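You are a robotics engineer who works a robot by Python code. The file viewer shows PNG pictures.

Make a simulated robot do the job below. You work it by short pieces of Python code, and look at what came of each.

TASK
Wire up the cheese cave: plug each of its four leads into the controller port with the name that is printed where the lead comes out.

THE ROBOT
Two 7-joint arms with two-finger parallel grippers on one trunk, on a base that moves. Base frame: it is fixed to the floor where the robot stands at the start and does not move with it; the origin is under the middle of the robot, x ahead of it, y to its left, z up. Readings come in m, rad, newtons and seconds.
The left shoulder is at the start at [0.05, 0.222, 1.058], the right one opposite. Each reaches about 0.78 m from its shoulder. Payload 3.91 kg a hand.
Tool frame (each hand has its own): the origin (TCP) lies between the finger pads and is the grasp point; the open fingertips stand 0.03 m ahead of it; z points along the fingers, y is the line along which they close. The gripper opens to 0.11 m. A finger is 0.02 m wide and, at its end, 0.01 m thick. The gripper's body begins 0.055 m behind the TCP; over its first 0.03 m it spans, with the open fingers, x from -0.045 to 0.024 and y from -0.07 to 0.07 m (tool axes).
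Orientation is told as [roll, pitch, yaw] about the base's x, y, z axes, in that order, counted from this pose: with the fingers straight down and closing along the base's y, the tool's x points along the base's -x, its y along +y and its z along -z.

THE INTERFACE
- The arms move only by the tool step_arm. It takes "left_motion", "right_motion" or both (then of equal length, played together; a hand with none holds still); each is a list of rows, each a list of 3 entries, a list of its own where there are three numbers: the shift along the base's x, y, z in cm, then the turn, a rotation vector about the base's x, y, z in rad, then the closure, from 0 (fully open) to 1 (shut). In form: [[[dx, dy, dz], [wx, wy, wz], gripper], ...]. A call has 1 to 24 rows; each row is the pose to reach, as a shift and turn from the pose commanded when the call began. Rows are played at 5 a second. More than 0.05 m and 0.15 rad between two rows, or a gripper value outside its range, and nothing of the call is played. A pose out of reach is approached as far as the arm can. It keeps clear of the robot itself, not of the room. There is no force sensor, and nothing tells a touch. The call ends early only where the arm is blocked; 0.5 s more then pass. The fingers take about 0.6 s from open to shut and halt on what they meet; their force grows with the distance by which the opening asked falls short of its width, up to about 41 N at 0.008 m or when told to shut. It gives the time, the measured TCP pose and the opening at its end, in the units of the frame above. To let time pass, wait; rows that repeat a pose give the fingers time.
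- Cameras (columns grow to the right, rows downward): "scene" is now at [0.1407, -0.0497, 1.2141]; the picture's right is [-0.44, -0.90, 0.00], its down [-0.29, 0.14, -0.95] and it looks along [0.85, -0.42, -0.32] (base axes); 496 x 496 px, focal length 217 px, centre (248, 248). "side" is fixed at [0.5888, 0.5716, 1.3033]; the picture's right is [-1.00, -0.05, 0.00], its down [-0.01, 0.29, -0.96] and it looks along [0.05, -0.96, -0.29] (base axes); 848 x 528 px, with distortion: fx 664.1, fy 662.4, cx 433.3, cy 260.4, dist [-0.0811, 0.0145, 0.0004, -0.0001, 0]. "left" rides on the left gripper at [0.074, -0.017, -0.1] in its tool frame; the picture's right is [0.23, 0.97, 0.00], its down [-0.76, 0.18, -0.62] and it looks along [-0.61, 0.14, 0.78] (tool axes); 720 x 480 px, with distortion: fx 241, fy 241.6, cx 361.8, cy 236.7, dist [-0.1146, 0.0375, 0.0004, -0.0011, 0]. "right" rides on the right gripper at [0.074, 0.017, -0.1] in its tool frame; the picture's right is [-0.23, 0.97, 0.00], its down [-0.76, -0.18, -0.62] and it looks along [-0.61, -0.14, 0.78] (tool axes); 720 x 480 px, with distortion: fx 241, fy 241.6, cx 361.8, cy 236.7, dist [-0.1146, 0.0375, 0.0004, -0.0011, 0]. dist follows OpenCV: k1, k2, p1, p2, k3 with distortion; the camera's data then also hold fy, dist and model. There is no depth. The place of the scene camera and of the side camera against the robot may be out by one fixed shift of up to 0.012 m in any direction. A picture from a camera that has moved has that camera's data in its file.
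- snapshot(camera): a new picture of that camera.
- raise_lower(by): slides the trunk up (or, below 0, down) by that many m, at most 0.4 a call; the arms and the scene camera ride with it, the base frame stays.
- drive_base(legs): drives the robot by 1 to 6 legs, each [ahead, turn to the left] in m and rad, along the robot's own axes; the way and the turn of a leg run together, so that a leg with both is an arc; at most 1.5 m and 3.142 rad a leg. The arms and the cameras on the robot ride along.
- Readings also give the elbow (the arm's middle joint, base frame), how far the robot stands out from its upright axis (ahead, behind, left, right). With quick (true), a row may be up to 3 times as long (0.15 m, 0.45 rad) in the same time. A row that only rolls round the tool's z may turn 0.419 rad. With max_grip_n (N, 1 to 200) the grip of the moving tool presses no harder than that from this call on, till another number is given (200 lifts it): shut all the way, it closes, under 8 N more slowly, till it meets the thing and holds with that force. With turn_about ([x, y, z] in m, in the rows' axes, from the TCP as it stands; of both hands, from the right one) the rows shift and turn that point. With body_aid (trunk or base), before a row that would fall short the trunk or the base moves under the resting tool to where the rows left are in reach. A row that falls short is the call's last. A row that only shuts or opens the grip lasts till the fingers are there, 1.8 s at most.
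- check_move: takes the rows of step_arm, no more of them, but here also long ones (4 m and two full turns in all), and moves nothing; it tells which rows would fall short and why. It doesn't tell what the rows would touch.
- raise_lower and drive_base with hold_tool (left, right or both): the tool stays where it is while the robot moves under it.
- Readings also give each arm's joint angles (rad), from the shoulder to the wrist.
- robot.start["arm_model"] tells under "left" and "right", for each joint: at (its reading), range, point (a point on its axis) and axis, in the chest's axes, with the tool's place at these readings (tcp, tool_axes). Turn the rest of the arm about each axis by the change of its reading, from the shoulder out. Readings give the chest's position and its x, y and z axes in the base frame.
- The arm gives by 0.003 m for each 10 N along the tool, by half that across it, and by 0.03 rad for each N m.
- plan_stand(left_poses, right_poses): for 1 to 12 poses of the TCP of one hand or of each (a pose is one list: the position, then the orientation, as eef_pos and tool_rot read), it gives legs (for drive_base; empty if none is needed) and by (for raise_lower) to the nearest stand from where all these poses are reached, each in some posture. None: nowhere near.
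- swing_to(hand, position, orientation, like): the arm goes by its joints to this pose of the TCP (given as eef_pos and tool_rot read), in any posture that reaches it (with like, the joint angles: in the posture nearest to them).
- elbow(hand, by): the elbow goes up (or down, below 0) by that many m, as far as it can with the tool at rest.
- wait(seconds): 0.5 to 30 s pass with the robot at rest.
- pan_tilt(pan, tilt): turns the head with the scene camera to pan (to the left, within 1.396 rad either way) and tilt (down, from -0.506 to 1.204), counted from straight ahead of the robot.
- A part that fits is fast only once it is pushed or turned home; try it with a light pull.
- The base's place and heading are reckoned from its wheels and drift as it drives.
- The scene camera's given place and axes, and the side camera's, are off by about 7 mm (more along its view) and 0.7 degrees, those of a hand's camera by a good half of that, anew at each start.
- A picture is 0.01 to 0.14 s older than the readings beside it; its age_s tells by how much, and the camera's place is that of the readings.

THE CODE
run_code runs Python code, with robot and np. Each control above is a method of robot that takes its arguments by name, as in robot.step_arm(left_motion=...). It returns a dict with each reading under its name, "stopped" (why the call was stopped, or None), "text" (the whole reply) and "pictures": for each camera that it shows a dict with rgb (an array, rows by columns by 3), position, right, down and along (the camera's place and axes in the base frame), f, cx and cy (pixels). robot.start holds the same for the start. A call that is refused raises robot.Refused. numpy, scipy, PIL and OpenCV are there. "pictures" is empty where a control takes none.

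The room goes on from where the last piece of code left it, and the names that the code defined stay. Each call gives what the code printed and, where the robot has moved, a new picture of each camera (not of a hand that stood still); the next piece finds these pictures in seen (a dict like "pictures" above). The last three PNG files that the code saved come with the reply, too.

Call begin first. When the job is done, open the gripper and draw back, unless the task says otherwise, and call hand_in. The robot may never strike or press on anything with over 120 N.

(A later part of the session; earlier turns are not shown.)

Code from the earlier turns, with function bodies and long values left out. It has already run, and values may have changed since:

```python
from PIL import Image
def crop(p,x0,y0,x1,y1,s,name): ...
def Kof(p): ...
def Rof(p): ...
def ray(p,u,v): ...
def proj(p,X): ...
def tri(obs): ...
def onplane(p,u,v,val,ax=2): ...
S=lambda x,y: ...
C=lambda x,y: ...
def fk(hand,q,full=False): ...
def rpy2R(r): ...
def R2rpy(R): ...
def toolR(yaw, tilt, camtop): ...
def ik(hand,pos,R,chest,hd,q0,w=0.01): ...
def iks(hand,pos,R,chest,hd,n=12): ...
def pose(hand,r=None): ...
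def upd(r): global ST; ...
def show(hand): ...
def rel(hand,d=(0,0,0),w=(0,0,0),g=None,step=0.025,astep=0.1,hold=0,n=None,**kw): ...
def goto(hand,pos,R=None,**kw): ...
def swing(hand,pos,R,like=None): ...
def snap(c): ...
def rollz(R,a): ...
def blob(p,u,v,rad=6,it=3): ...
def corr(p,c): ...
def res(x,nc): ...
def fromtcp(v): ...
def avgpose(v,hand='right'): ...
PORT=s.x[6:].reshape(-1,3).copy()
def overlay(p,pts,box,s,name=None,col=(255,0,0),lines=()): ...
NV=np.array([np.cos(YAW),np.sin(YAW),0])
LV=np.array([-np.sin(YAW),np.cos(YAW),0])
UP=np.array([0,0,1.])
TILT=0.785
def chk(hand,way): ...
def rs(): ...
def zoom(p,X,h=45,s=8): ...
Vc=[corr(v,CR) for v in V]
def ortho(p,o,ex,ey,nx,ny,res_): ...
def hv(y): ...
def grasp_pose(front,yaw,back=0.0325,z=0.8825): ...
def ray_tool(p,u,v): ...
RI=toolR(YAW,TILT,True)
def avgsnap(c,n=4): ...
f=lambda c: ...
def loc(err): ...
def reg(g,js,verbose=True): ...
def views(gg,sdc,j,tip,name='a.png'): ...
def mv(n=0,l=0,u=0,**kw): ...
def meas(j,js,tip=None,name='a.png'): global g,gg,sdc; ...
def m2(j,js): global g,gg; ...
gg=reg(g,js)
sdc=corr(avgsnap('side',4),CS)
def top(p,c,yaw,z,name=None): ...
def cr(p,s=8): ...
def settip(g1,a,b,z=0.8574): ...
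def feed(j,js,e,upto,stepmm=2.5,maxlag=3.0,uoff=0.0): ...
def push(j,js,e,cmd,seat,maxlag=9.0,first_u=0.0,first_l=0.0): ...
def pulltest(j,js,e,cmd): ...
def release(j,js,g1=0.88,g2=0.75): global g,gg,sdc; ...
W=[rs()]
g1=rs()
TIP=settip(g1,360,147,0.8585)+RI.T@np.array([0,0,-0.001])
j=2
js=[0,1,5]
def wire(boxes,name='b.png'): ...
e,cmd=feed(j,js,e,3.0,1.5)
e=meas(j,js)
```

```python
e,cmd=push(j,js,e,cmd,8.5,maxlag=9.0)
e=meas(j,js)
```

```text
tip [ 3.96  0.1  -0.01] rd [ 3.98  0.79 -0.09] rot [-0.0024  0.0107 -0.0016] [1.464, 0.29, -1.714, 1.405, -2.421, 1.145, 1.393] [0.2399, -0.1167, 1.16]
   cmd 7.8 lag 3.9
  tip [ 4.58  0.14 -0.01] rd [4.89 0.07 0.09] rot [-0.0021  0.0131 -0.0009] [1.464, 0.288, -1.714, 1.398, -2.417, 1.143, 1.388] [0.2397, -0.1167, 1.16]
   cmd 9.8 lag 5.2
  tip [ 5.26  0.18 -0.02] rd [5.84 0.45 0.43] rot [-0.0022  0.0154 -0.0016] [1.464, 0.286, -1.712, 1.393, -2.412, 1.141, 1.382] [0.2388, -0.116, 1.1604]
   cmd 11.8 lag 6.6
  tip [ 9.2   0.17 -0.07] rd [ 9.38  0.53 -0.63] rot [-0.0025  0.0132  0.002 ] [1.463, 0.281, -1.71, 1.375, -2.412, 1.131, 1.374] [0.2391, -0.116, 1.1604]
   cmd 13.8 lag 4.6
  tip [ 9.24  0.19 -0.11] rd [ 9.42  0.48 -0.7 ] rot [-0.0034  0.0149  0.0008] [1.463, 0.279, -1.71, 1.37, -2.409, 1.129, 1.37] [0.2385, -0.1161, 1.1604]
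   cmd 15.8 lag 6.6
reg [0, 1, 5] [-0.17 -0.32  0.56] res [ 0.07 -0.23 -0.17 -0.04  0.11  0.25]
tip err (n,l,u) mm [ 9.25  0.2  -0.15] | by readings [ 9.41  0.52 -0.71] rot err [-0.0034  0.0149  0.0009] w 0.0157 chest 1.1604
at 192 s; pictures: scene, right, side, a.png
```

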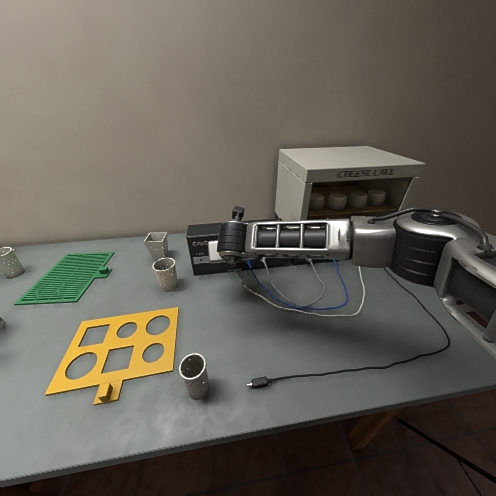

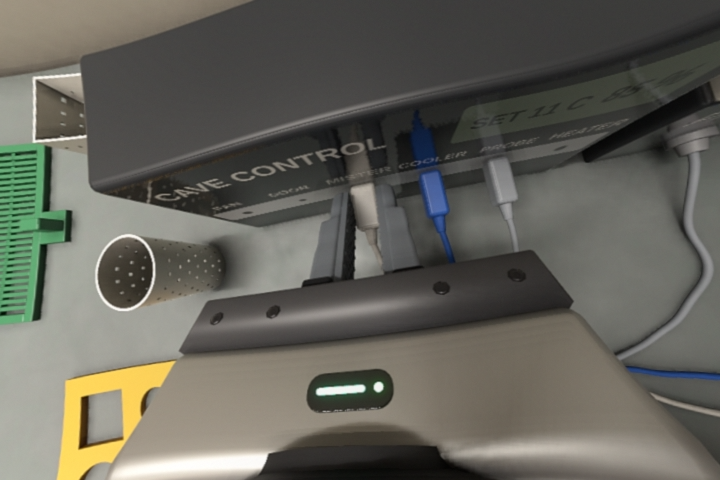

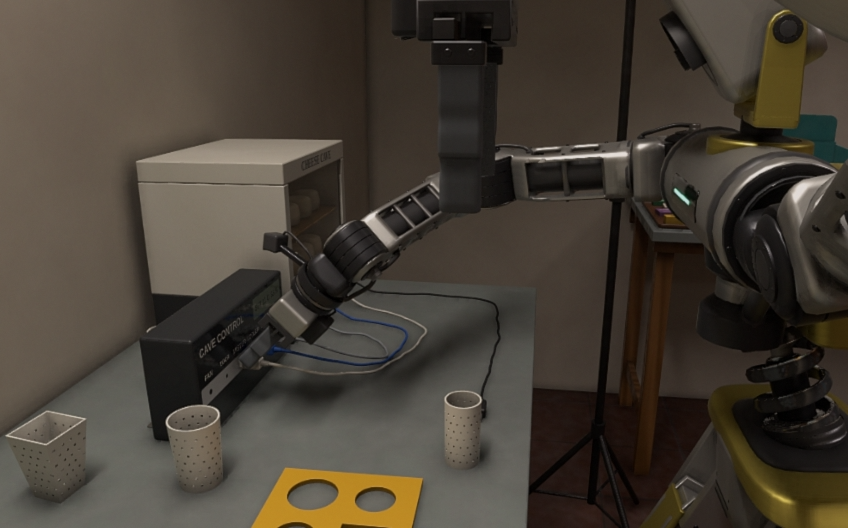

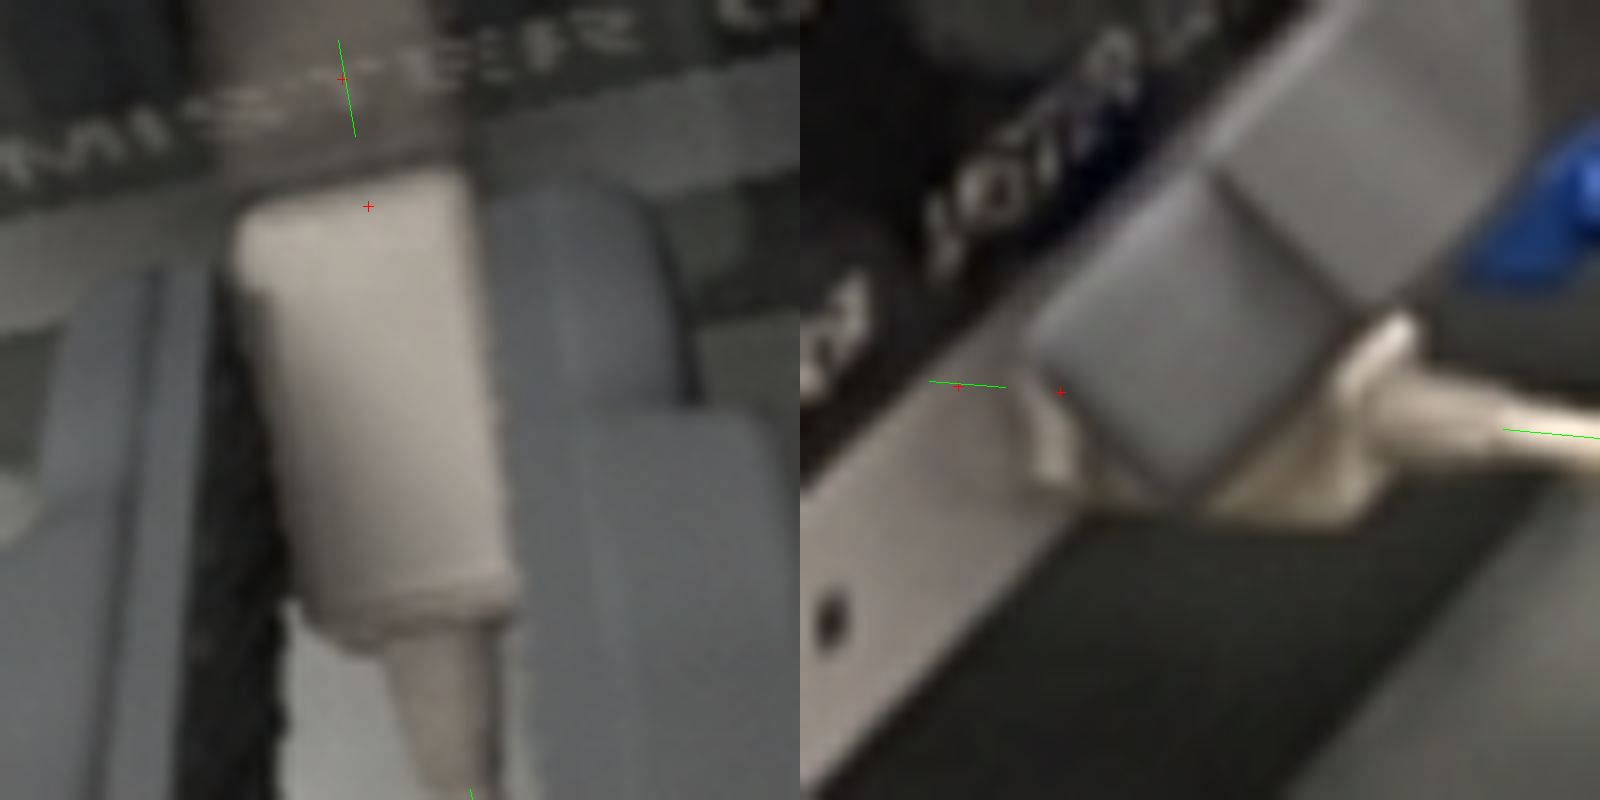

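```python
if pulltest(j,js,e,cmd): release(j,js,0.85,0.73)
```

```text
tip [9.24 0.18 0.  ] rd [ 9.56  0.64 -0.92] rot [-0.0006  0.0057  0.0026] [1.461, 0.286, -1.71, 1.386, -2.426, 1.129, 1.382] [0.2404, -0.1159, 1.1604]
  tip [9.19 0.13 0.04] rd [ 9.17  0.39 -0.03] rot [ 0.0005 -0.0012  0.0062] [1.459, 0.291, -1.712, 1.395, -2.435, 1.127, 1.389] [0.2409, -0.1159, 1.1604]
holds True
  tip [9.21 0.1  0.03] rd [ 9.3   0.42 -0.22] rot [-0.0005  0.0049  0.0018] [1.459, 0.284, -1.71, 1.382, -2.426, 1.127, 1.381] [0.2393, -0.1156, 1.1606]
right [ 0.8485 -0.2257  0.9357] rpy [0.002 0.782 3.029] w 0.0302 q [ 1.46  0.29 -1.71  1.38 -2.43  1.12  1.37] el [0.5461, -0.4398, 1.1278] chest z 1.161
right [ 0.8136 -0.2195  0.9819] rpy [0.002 0.782 3.029] w 0.0302 q [ 1.54  0.36 -1.68  1.59 -2.38  1.26  1.43] el [0.5414, -0.4556, 1.1541] chest z 1.1646
reg [0, 1, 5] [ 0.16 -0.07  0.05] res [-0.   -0.08 -0.01  0.03  0.01  0.03]
at 200 s; pictures: scene, right, side, a.png
```

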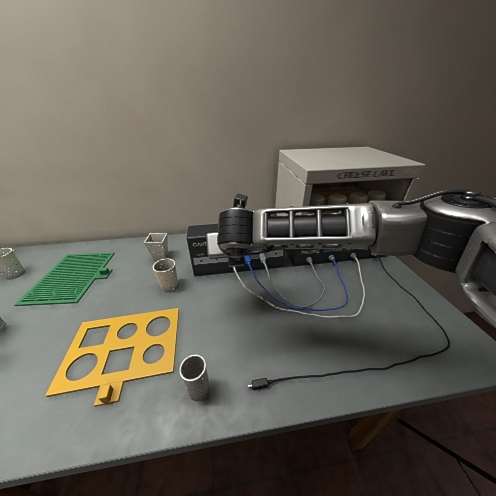

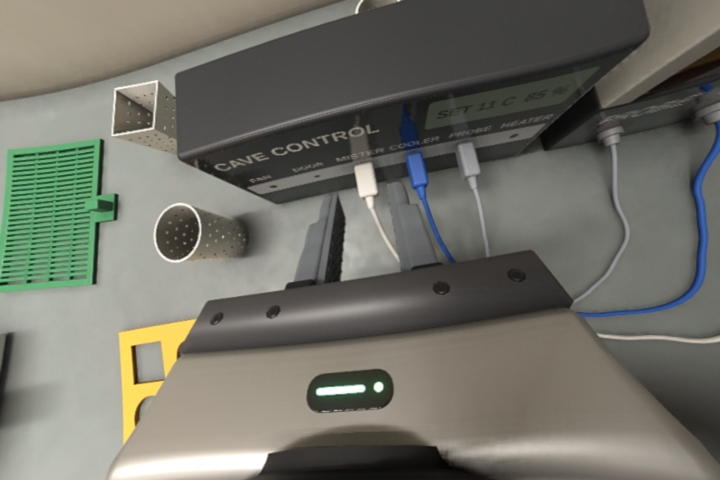

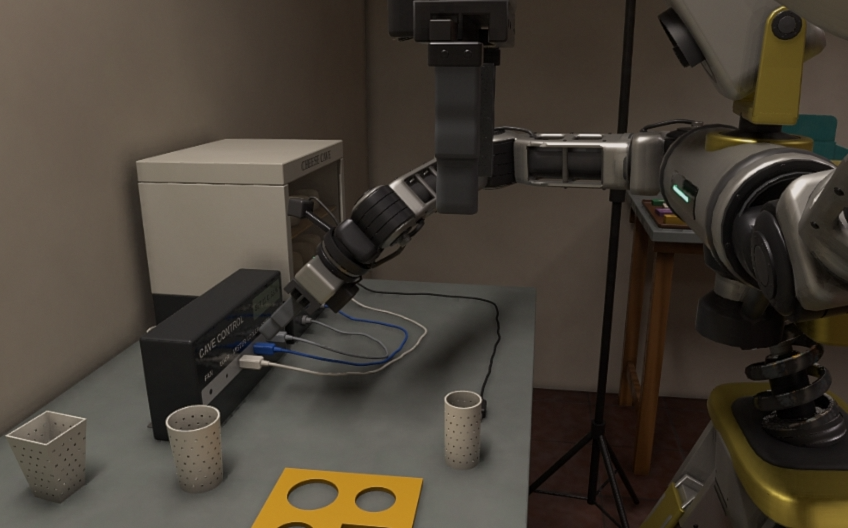

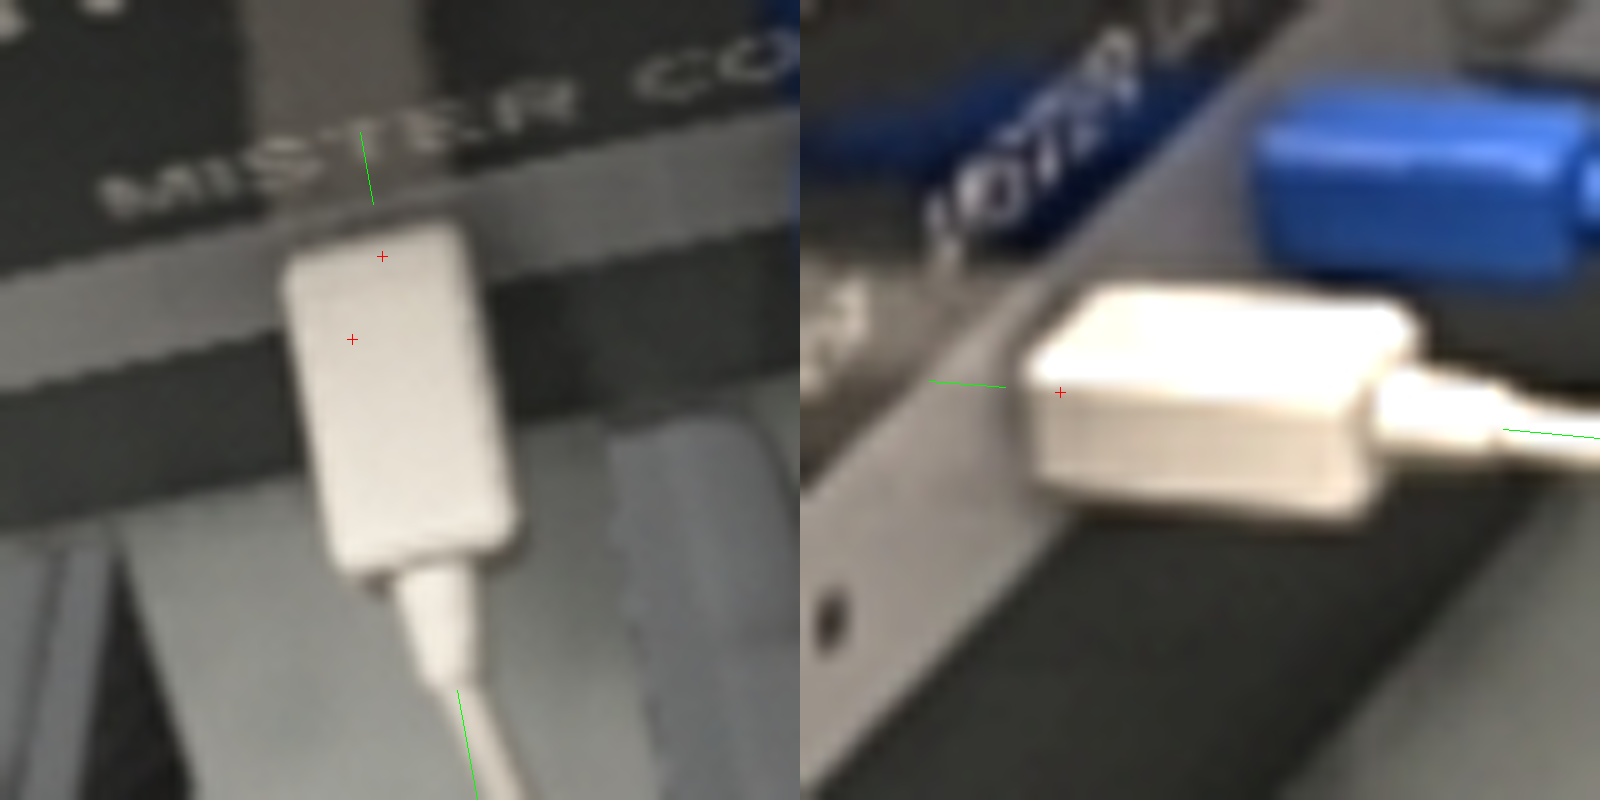

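```python
print('cup2 top',tri([(gg,178,232),(sdc,194,420),(Vc[1],120,238),(Vc[6],66,235)]))
print('black tip',onplane(W[2],254,222,0.858),onplane(W[1],271,198,0.858),'back',onplane(W[2],264,272,0.864),onplane(W[1],279,238,0.864))
chk('right',[([0.70,-0.25,1.0],toolR(0.7,TILT,True)),([0.58,-0.27,0.96],toolR(1.45,TILT,True)),([0.555,-0.27,0.915],toolR(1.45,TILT,True)),([0.555,-0.25,0.8825],toolR(1.45,TILT,True))])
goto('right',[0.70,-0.25,1.0],toolR(0.7,TILT,True),g=0.55);show('right')
goto('right',[0.59,-0.275,0.95],toolR(1.45,TILT,True));show('right')
K_=[rs()]
goto('right',[0.555,-0.265,0.915],toolR(1.42,TILT,True));show('right')
K_.append(rs())
Z=[zoom(g_,[0.558,-0.22,0.86],50,7) for g_ in K_]
Image.fromarray(np.hstack([z[0] for z in Z])).save('a.png')
```

```text
cup2 top (array([ 0.8712, -0.0418,  0.9286]), [0.001, 0.0016, 0.0012, 0.0008])
black tip [ 0.5596 -0.1875  0.858 ] [ 0.5604 -0.1862  0.858 ] back [ 0.5601 -0.2254  0.864 ] [ 0.5602 -0.2244  0.864 ]
every row is in reach
right [ 0.6984 -0.2495  1.0016] rpy [-0.009  0.787 -2.451] w 0.05 q [ 1.62  0.89 -1.75  2.09 -2.02  0.73  0.61] el [0.4469, -0.5792, 1.1713] chest z 1.1665
pos err [ 0.0024 -0.001  -0.0015]
right [ 0.5924 -0.276   0.9485] rpy [ 0.003  0.785 -1.685] w 0.05 q [ 1.45  1.12 -1.75  2.09 -1.18  0.73 -0.88] el [0.3861, -0.6141, 1.1497] chest z 1.1716
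pos err [-0.0041  0.0001  0.0009]
right [ 0.5509 -0.2649  0.9159] rpy [ 0.005  0.785 -1.717] w 0.05 q [ 1.38  1.17 -1.84  2.22 -1.4   0.59 -0.73] el [0.3704, -0.6217, 1.143] chest z 1.1714
zoom origin 278 146 scale 7
zoom origin 315 132 scale 7
at 207 s; pictures: scene, right, side, a.png
```

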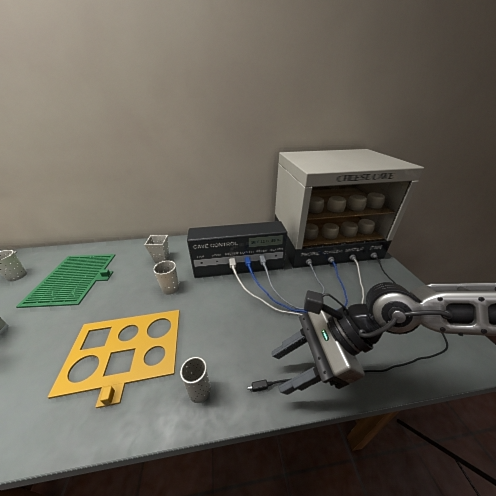

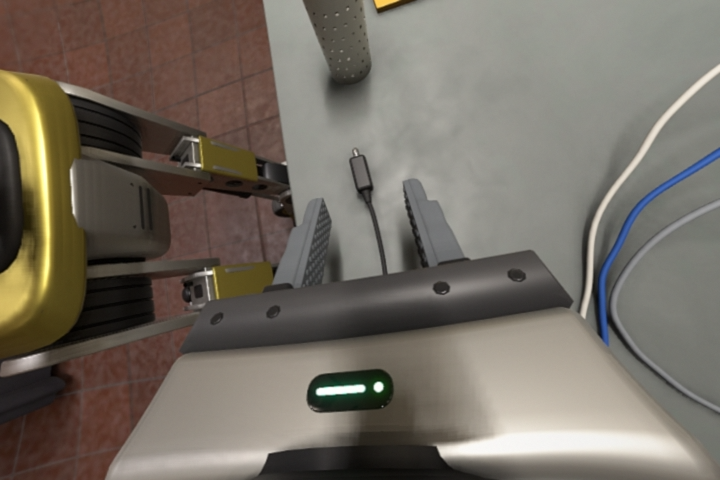

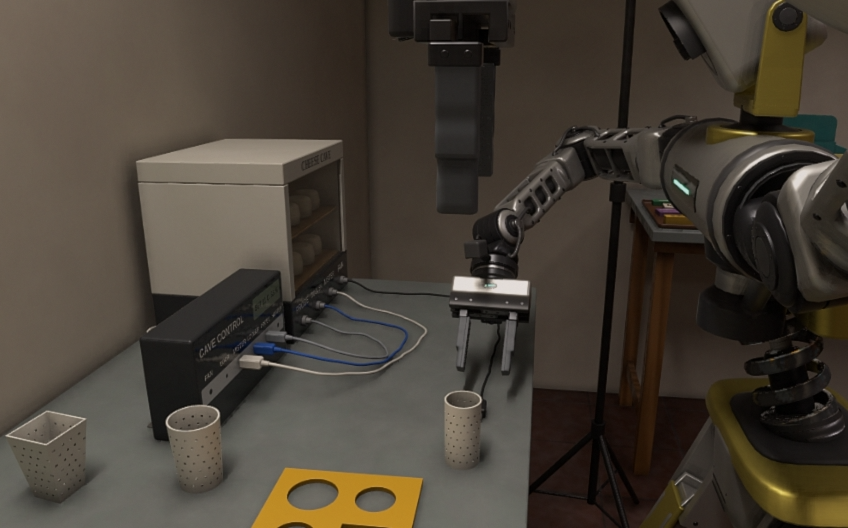

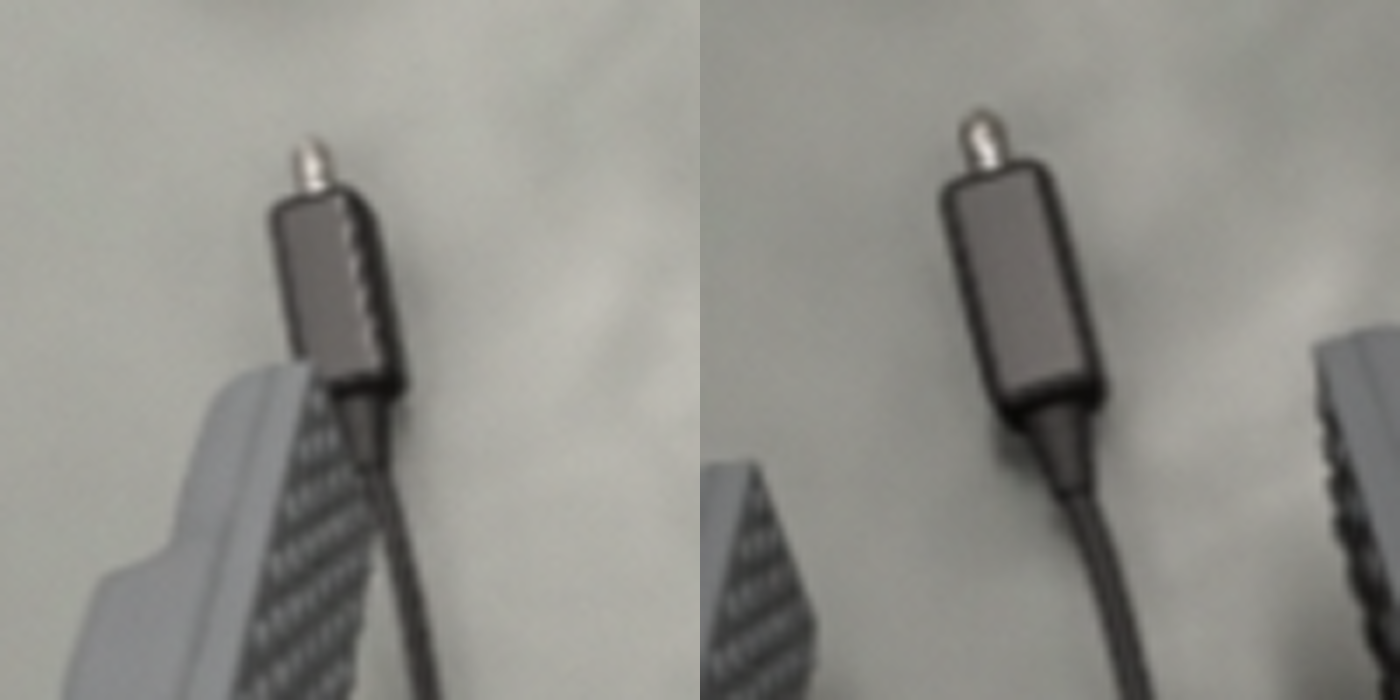

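```python
a,b=Z[0][1],Z[1][1]
print('tip',*tri([a(309,136),b(977-700,109)]))
tipk=onplane(*b(977-700,109),0.8585);rel_=onplane(*b(1075-700,495),0.8585);print(tipk,rel_)
yk=np.arctan2(*(tipk-rel_)[[1,0]]);print(yk)
fk_=onplane(*b(993-700,172),0.8645);print('front',fk_)
Image.fromarray(np.hstack([top(K_[1],fk_-hv(yk)*0.015,yk,z) for z in (0.858,0.8645)]+[top(K_[0],fk_-hv(yk)*0.015,yk,0.8645)])).save('b.png')
gp,gR=grasp_pose(fk_,yk)
goto('right',gp+[0,0,0.018],gR,g=0.68);upd(robot.wait(seconds=0.5));show('right')
goto('right',gp+[0,0,0.003],gR,step=0.008);show('right')
g=rs();K_.append(g);print(g['tcp'],gp)
Z=[zoom(g,fk_-hv(yk)*0.012,70,6)]
sd=snap('side');z2=zoom(sd,fk_,70,6)
Image.fromarray(np.hstack([Z[0][0],z2[0]])).save('a.png')
```

```text
tip [ 0.5588 -0.1843  0.8539] [0.0003, 0.0003]
[ 0.5589 -0.1871  0.8585] [ 0.555  -0.2364  0.8585]
1.4920628906959434
front [ 0.5584 -0.1984  0.8645]
pos err [ 0.003  -0.0007  0.0009]
right [ 0.559  -0.2317  0.9014] rpy [ 0.003  0.786 -1.651] w 0.0347 q [ 1.35  1.01 -1.84  2.15 -1.43  0.58 -0.71] el [0.4098, -0.5999, 1.1305] chest z 1.1714
right [ 0.5546 -0.2294  0.8832] rpy [ 0.003  0.786 -1.651] w 0.0347 q [ 1.31  1.   -1.86  2.14 -1.48  0.54 -0.7 ] el [0.4125, -0.5959, 1.1186] chest z 1.1714
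[ 0.5543 -0.2295  0.8842] [ 0.5559 -0.2308  0.8825]
zoom origin 297 133 scale 6
zoom origin 415 342 scale 6
at 209 s; pictures: scene, right, side, b.png, a.png
```

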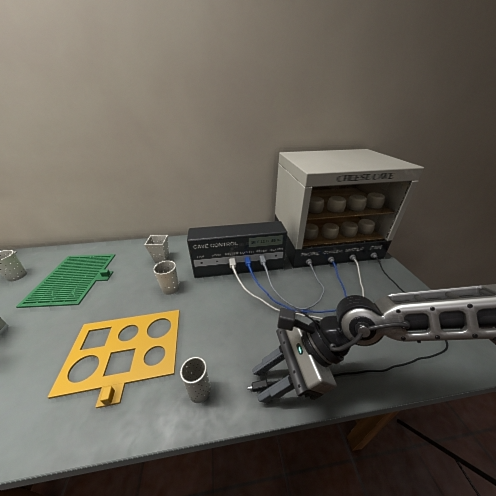

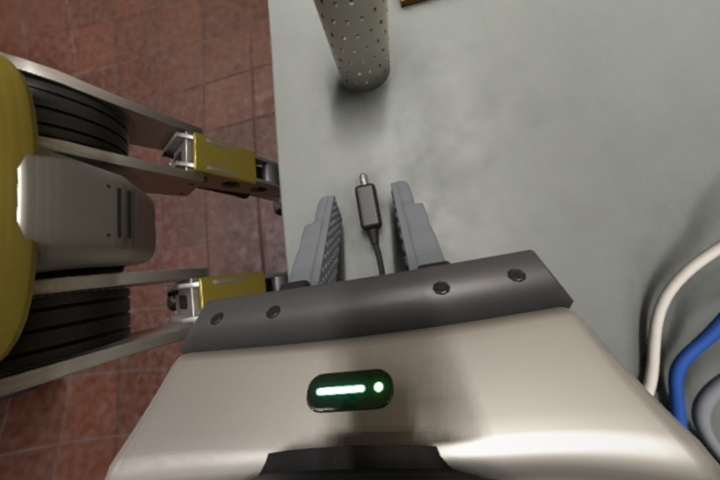

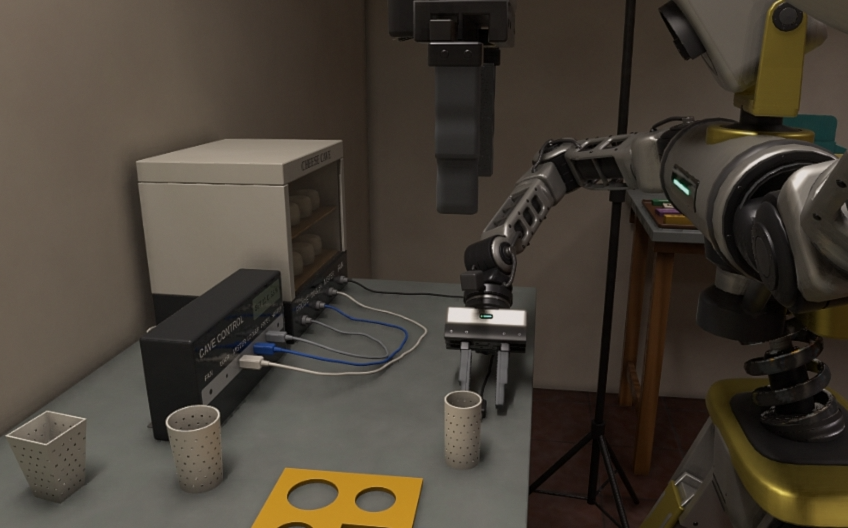

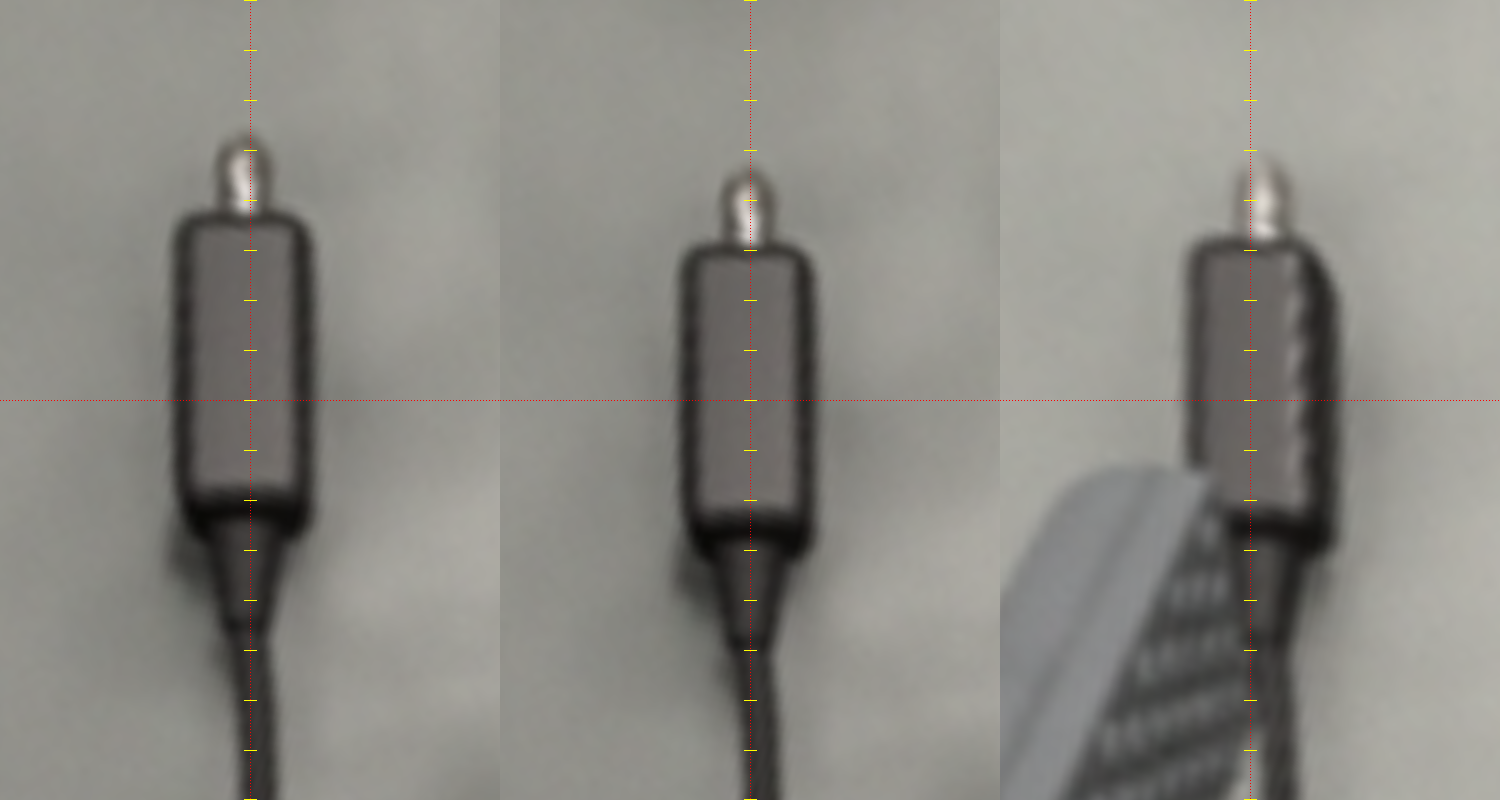

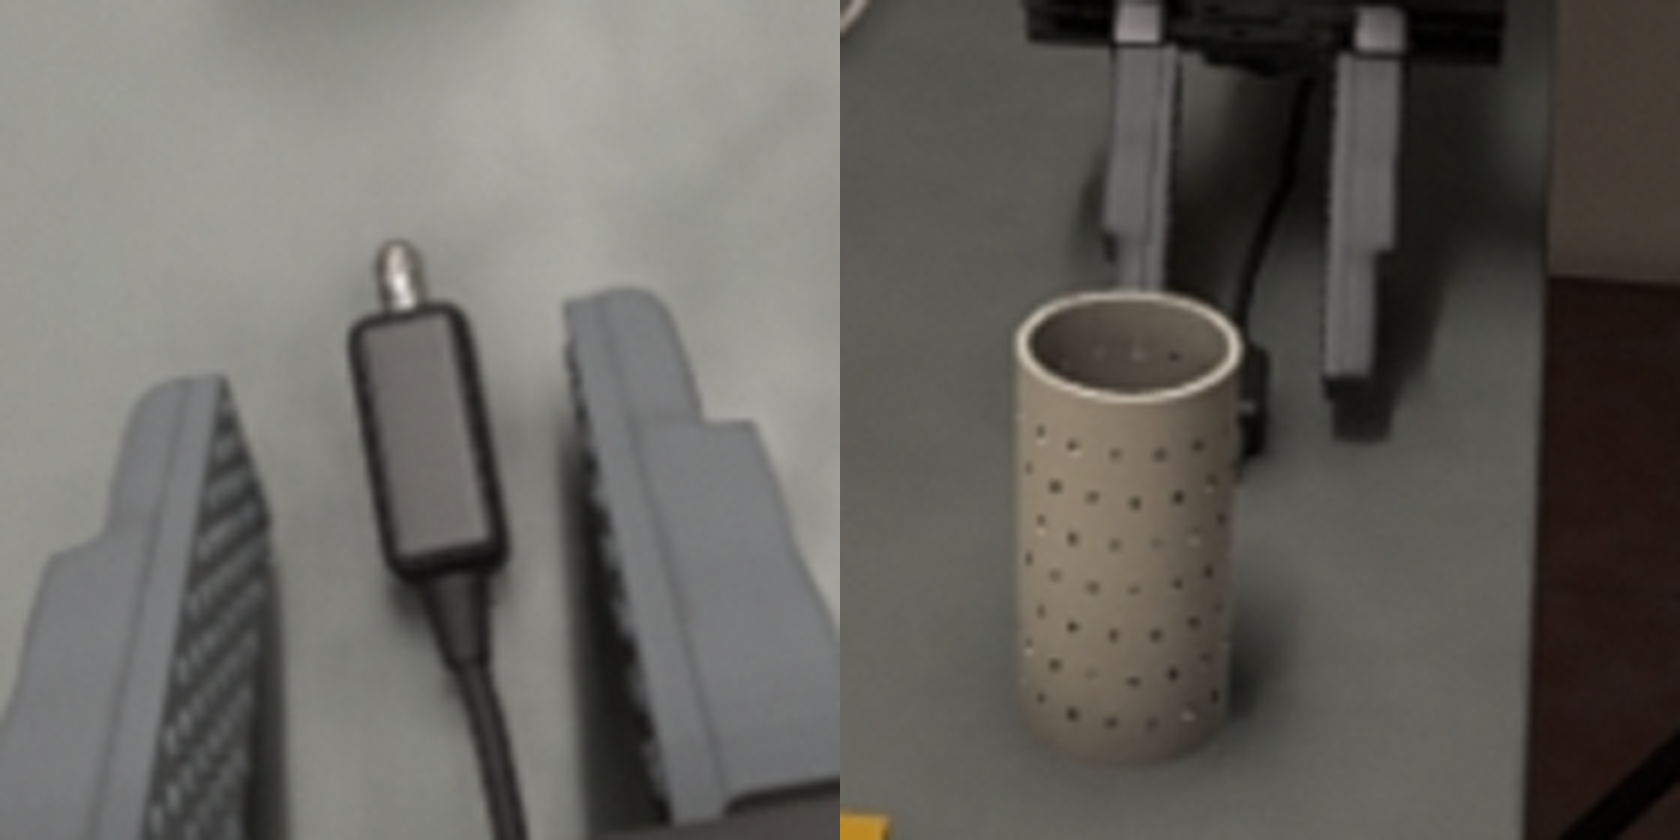

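```python
rel('right',[0.0005,-0.0003,-0.001]);show('right')
for g_ in (0.78,0.85): rel('right',g=g_,hold=1)
rel('right',g=1.0,hold=3);show('right')
g1=rs();print(g1['tcp'])
rel('right',[0,0,0.03],step=0.01);show('right')
g2=rs()
Image.fromarray(np.hstack([cr(g1),cr(g2)])).save('a.png')
```

```text
right [ 0.5552 -0.2303  0.883 ] rpy [ 0.003  0.786 -1.651] w 0.0347 q [ 1.31  1.   -1.86  2.14 -1.47  0.54 -0.71] el [0.4108, -0.6012, 1.1203] chest z 1.1714
right [ 0.5553 -0.2306  0.8831] rpy [ 0.003  0.786 -1.653] w 0.0128 q [ 1.31  1.   -1.86  2.14 -1.47  0.54 -0.71] el [0.4108, -0.6012, 1.1203] chest z 1.1714
[ 0.5547 -0.2307  0.8835]
right [ 0.5546 -0.2295  0.9117] rpy [ 0.003  0.786 -1.653] w 0.0128 q [ 1.4   1.03 -1.86  2.19 -1.43  0.58 -0.67] el [0.4096, -0.6033, 1.1368] chest z 1.1678
at 215 s; pictures: scene, right, side, a.png
```

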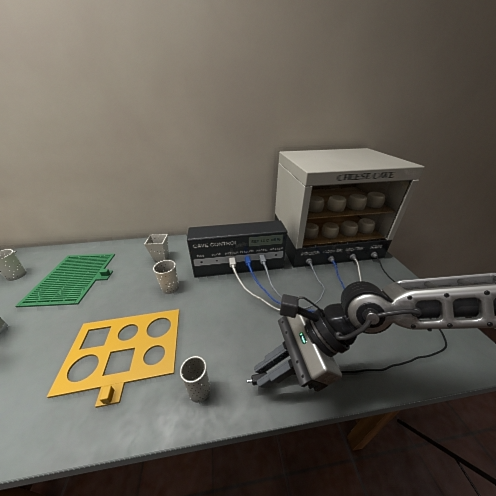

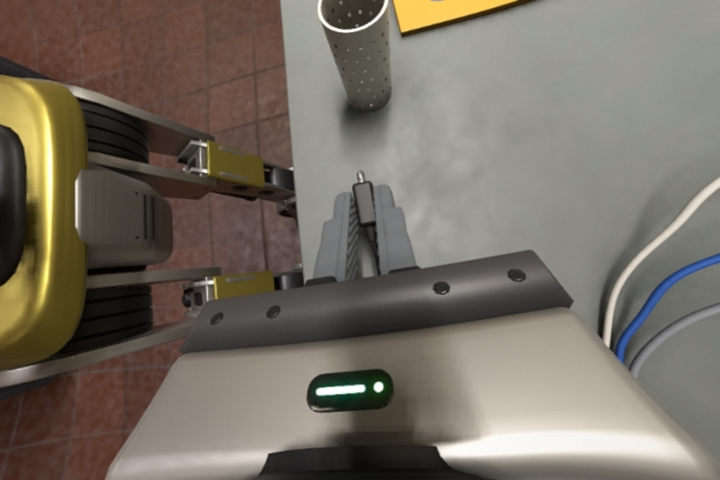

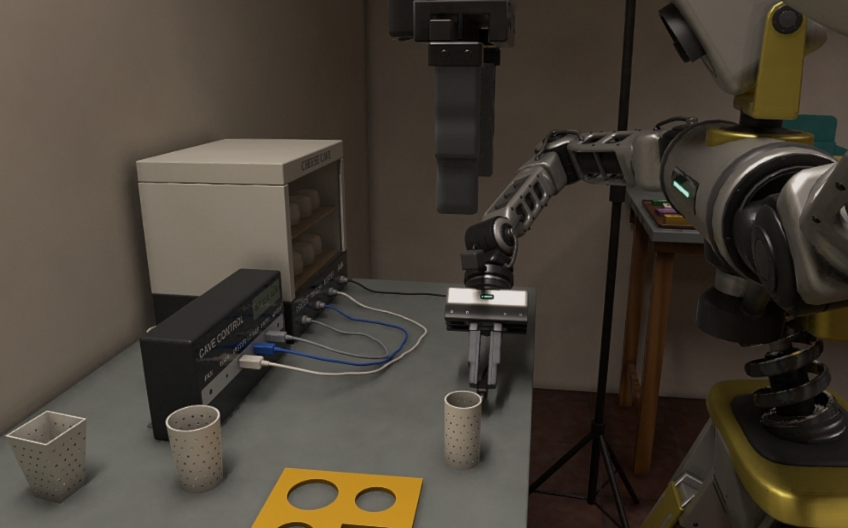

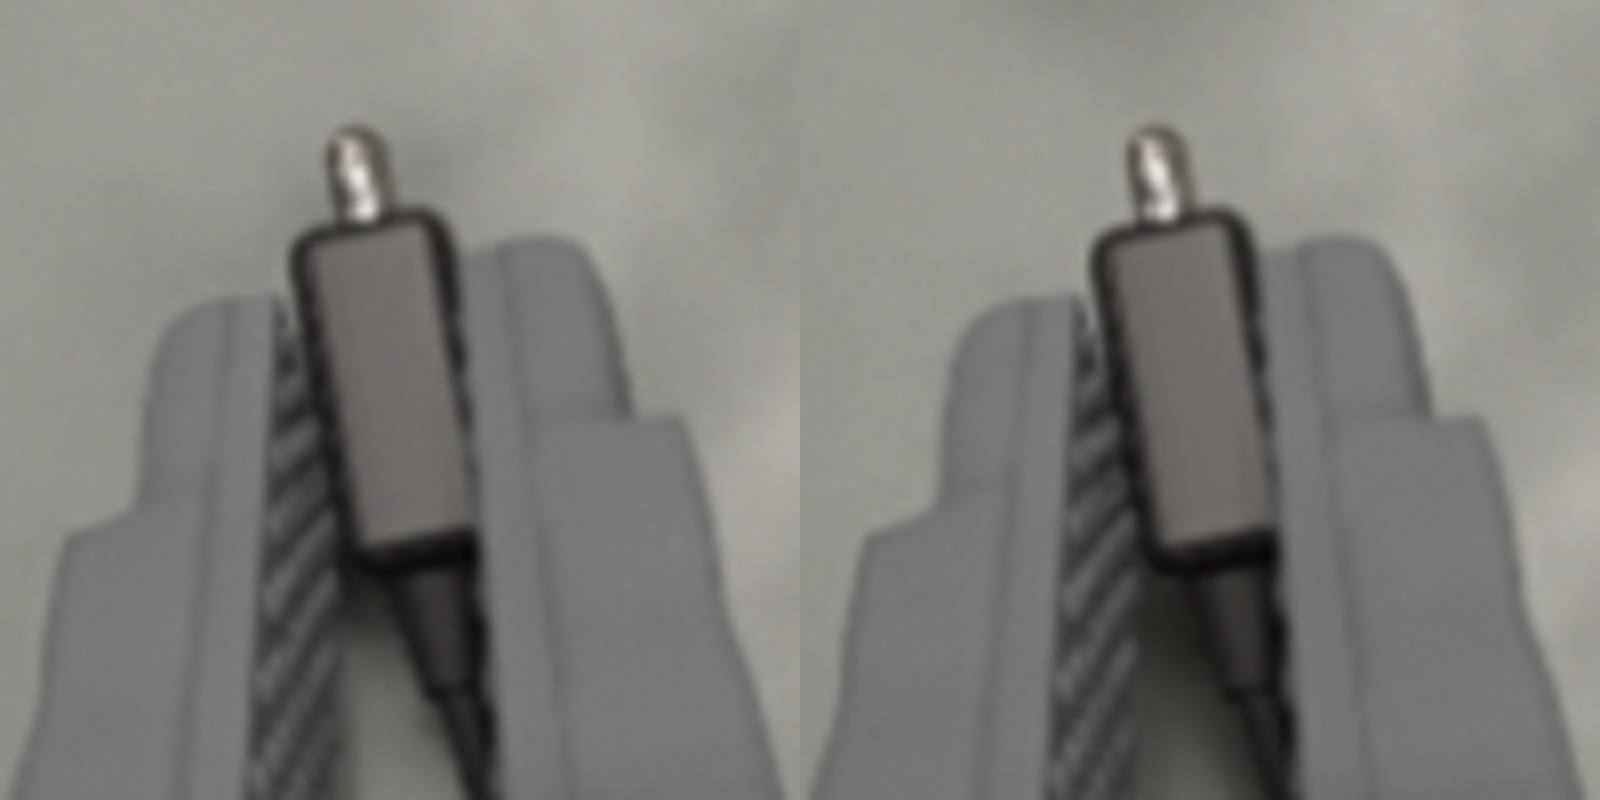

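```python
TIP=settip(g1,353,127,0.8584)
j=0;js=[1,5]
chk('right',[([0.60,-0.235,0.955],toolR(1.35,TILT,True)),([0.67,-0.22,0.96],toolR(0.95,TILT,True)),([0.74,-0.18,0.96],toolR(0.4,TILT,True)),(PORT[j]-NV*0.045-RI@TIP,RI),(PORT[j]+NV*0.018-RI@TIP,RI)])
goto('right',[0.60,-0.235,0.955],toolR(1.35,TILT,True),step=0.015,astep=0.07);show('right')
goto('right',[0.67,-0.22,0.96],toolR(0.95,TILT,True),step=0.015,astep=0.07);show('right')
goto('right',[0.74,-0.18,0.96],toolR(0.4,TILT,True),step=0.015,astep=0.07);show('right')
```

```text
tip world [ 0.5581 -0.1868  0.8584] TIP [ 0.0134 -0.0003  0.0489] [ 44.0646   0.2952 -25.0761]
every row is in reach
pos err [0.0014 0.0015 0.0026]
right [ 0.6014 -0.2335  0.9576] rpy [-0.008  0.785 -1.791] w 0.0128 q [ 1.5   1.   -1.78  2.14 -1.38  0.64 -0.51] el [0.4162, -0.5984, 1.1517] chest z 1.1678
right [ 0.6719 -0.2204  0.9607] rpy [ 0.     0.783 -2.19 ] w 0.0128 q [ 1.54  0.86 -1.8   2.07 -1.93  0.59  0.3 ] el [0.4519, -0.5773, 1.1559] chest z 1.1676
pos err [-0.0035  0.0002 -0.0045]
right [ 0.7365 -0.1798  0.9555] rpy [-0.001  0.784 -2.742] w 0.0128 q [ 1.4   0.53 -1.65  1.9  -2.46  1.02  1.13] el [0.5159, -0.5039, 1.1244] chest z 1.1723
at 220 s; pictures: scene, right, side
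```

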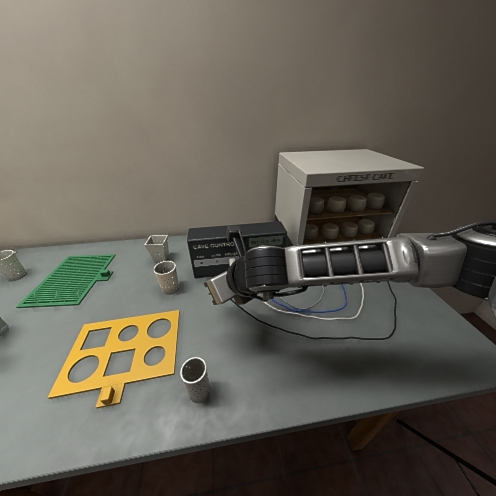

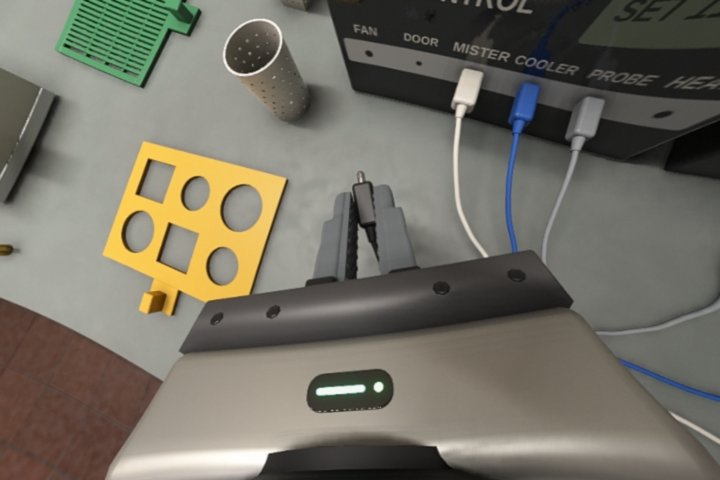

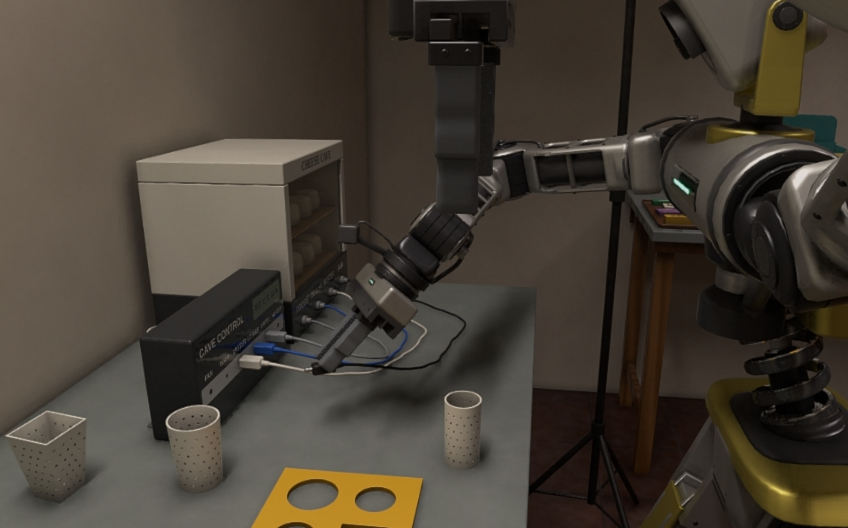

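```python
goto('right',PORT[j]-NV*0.045-RI@TIP+[0,0,0.003],RI,step=0.015,astep=0.07);show('right')
upd(robot.wait(seconds=0.5))
goto('right',PORT[j]-NV*0.02-RI@TIP,RI,step=0.008);show('right')
e=meas(j,[0,1,5])
```

```text
right [ 0.801  -0.1302  0.9402] rpy [-0.004  0.781  3.02 ] w 0.0128 q [ 1.34  0.09 -1.59  1.42 -2.57  1.36  1.47] el [0.5535, -0.3781, 1.1021] chest z 1.1723
right [ 0.8268 -0.1334  0.9353] rpy [0.    0.791 3.021] w 0.0128 q [ 1.34  0.06 -1.59  1.3  -2.57  1.29  1.42] el [0.5573, -0.3693, 1.1018] chest z 1.1723
reg [0, 1, 5] [ 0.65 -0.06 -0.05] res [ 0.02  0.23  0.14  0.33 -0.17 -0.47]
tip err (n,l,u) mm [-19.87  -1.04   0.53] | by readings [-20.52  -0.99   0.58] rot err [-0.0008 -0.0053 -0.0004] w 0.0128 chest 1.1723
at 224 s; pictures: scene, right, side, a.png
```

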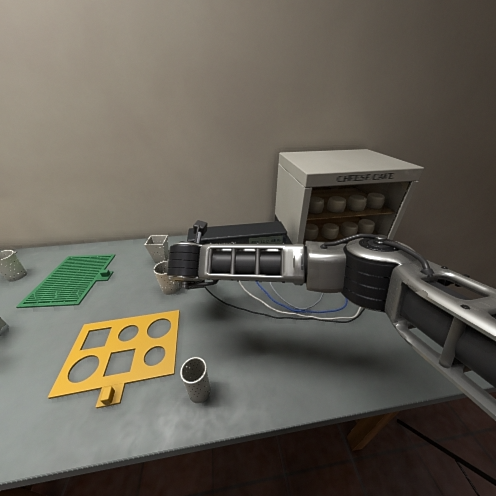

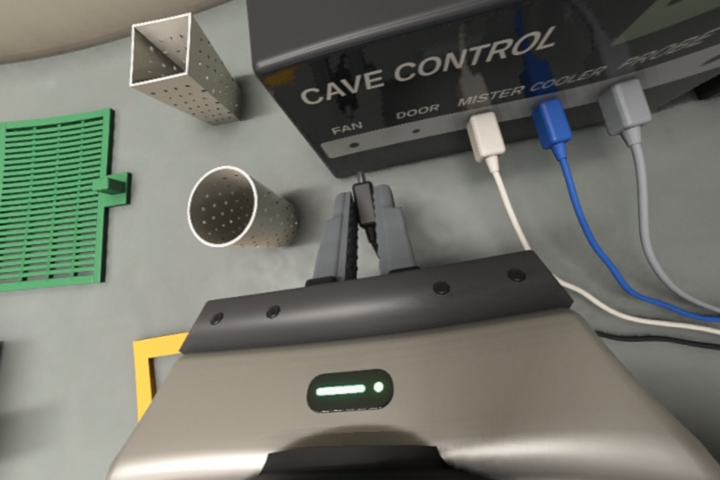

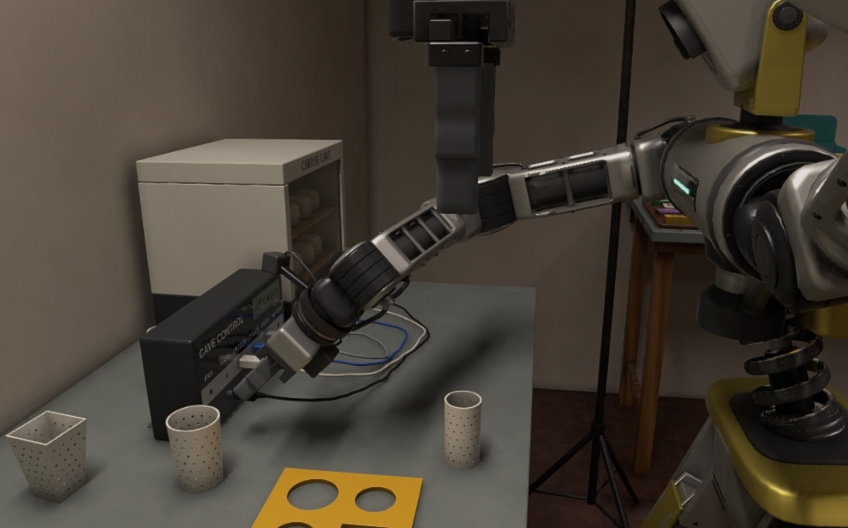

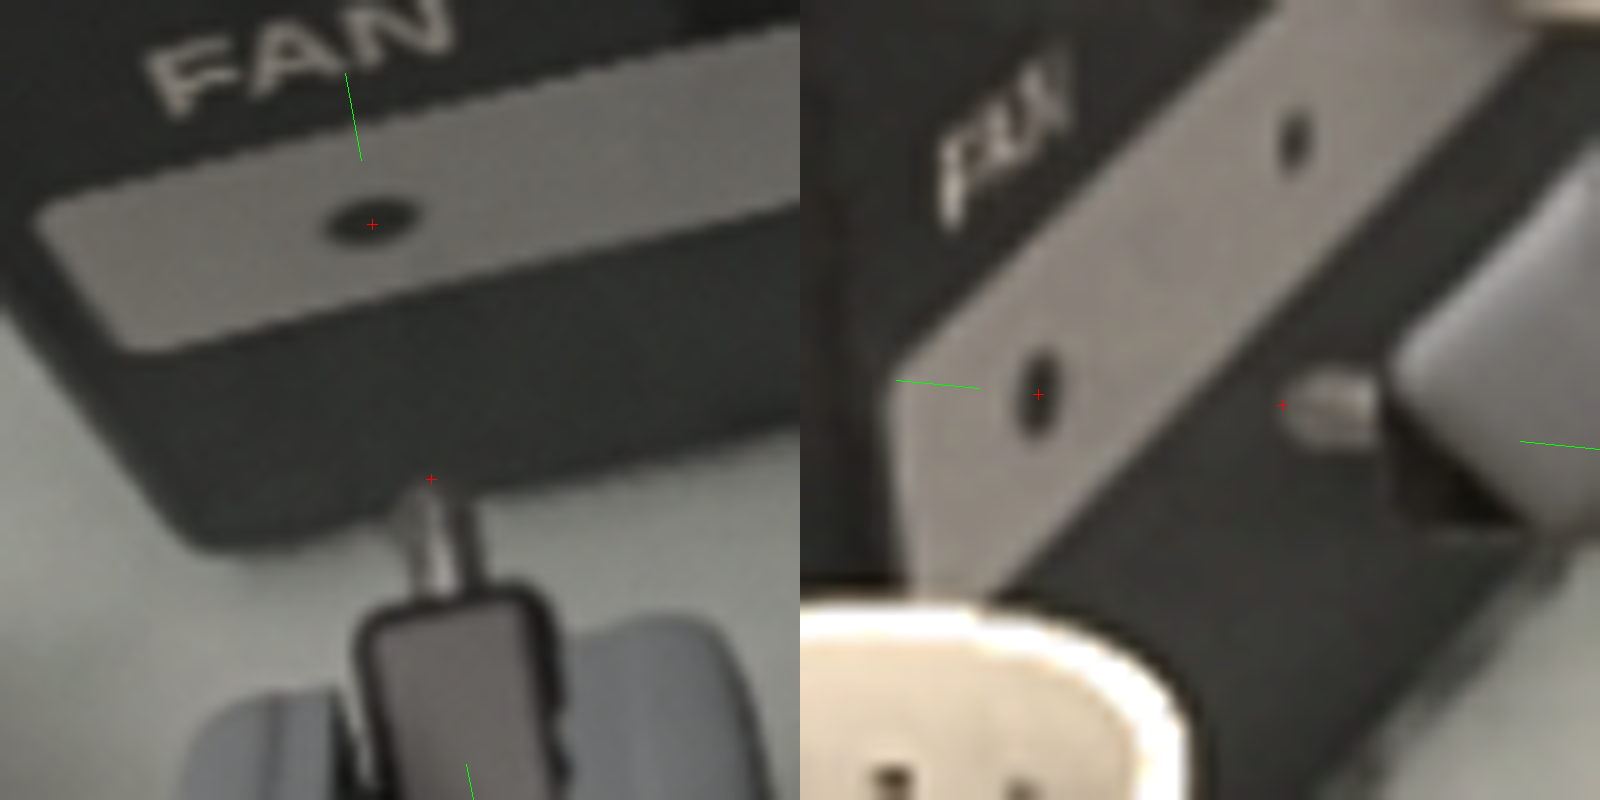

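```python
js=[0,1]
mv(8,0.5,-0.2);e=m2(j,js)
mv(4,-0.5*e[1],-0.4*(e[2]+0.2));e=m2(j,js)
mv(min(3.5,-e[0]-3.5),-0.4*e[1],-0.3*(e[2]+0.2));e=meas(j,js)
```

```text
tip [-11.99  -0.02   0.59] rd [-11.29  -0.02   0.54] rot [ 0.     -0.0061 -0.0003] [1.335, 0.047, -1.588, 1.251, -2.567, 1.262, 1.403] [0.2396, -0.1173, 1.1723]
  tip [-8.38  0.27  0.54] rd [-8.15  0.89  0.53] rot [ 0.0004 -0.0059  0.    ] [1.337, 0.04, -1.587, 1.23, -2.564, 1.251, 1.393] [0.2396, -0.1173, 1.1723]
reg [0, 1] [ 0.52 -0.17  0.03] res [ 0.04 -0.04 -0.04  0.01]
tip err (n,l,u) mm [-4.55  0.51  0.07] | by readings [-5.07  0.68  0.04] rot err [-0.0002 -0.0062 -0.0003] w 0.0128 chest 1.1723
at 228 s; pictures: scene, right, side, a.png
```

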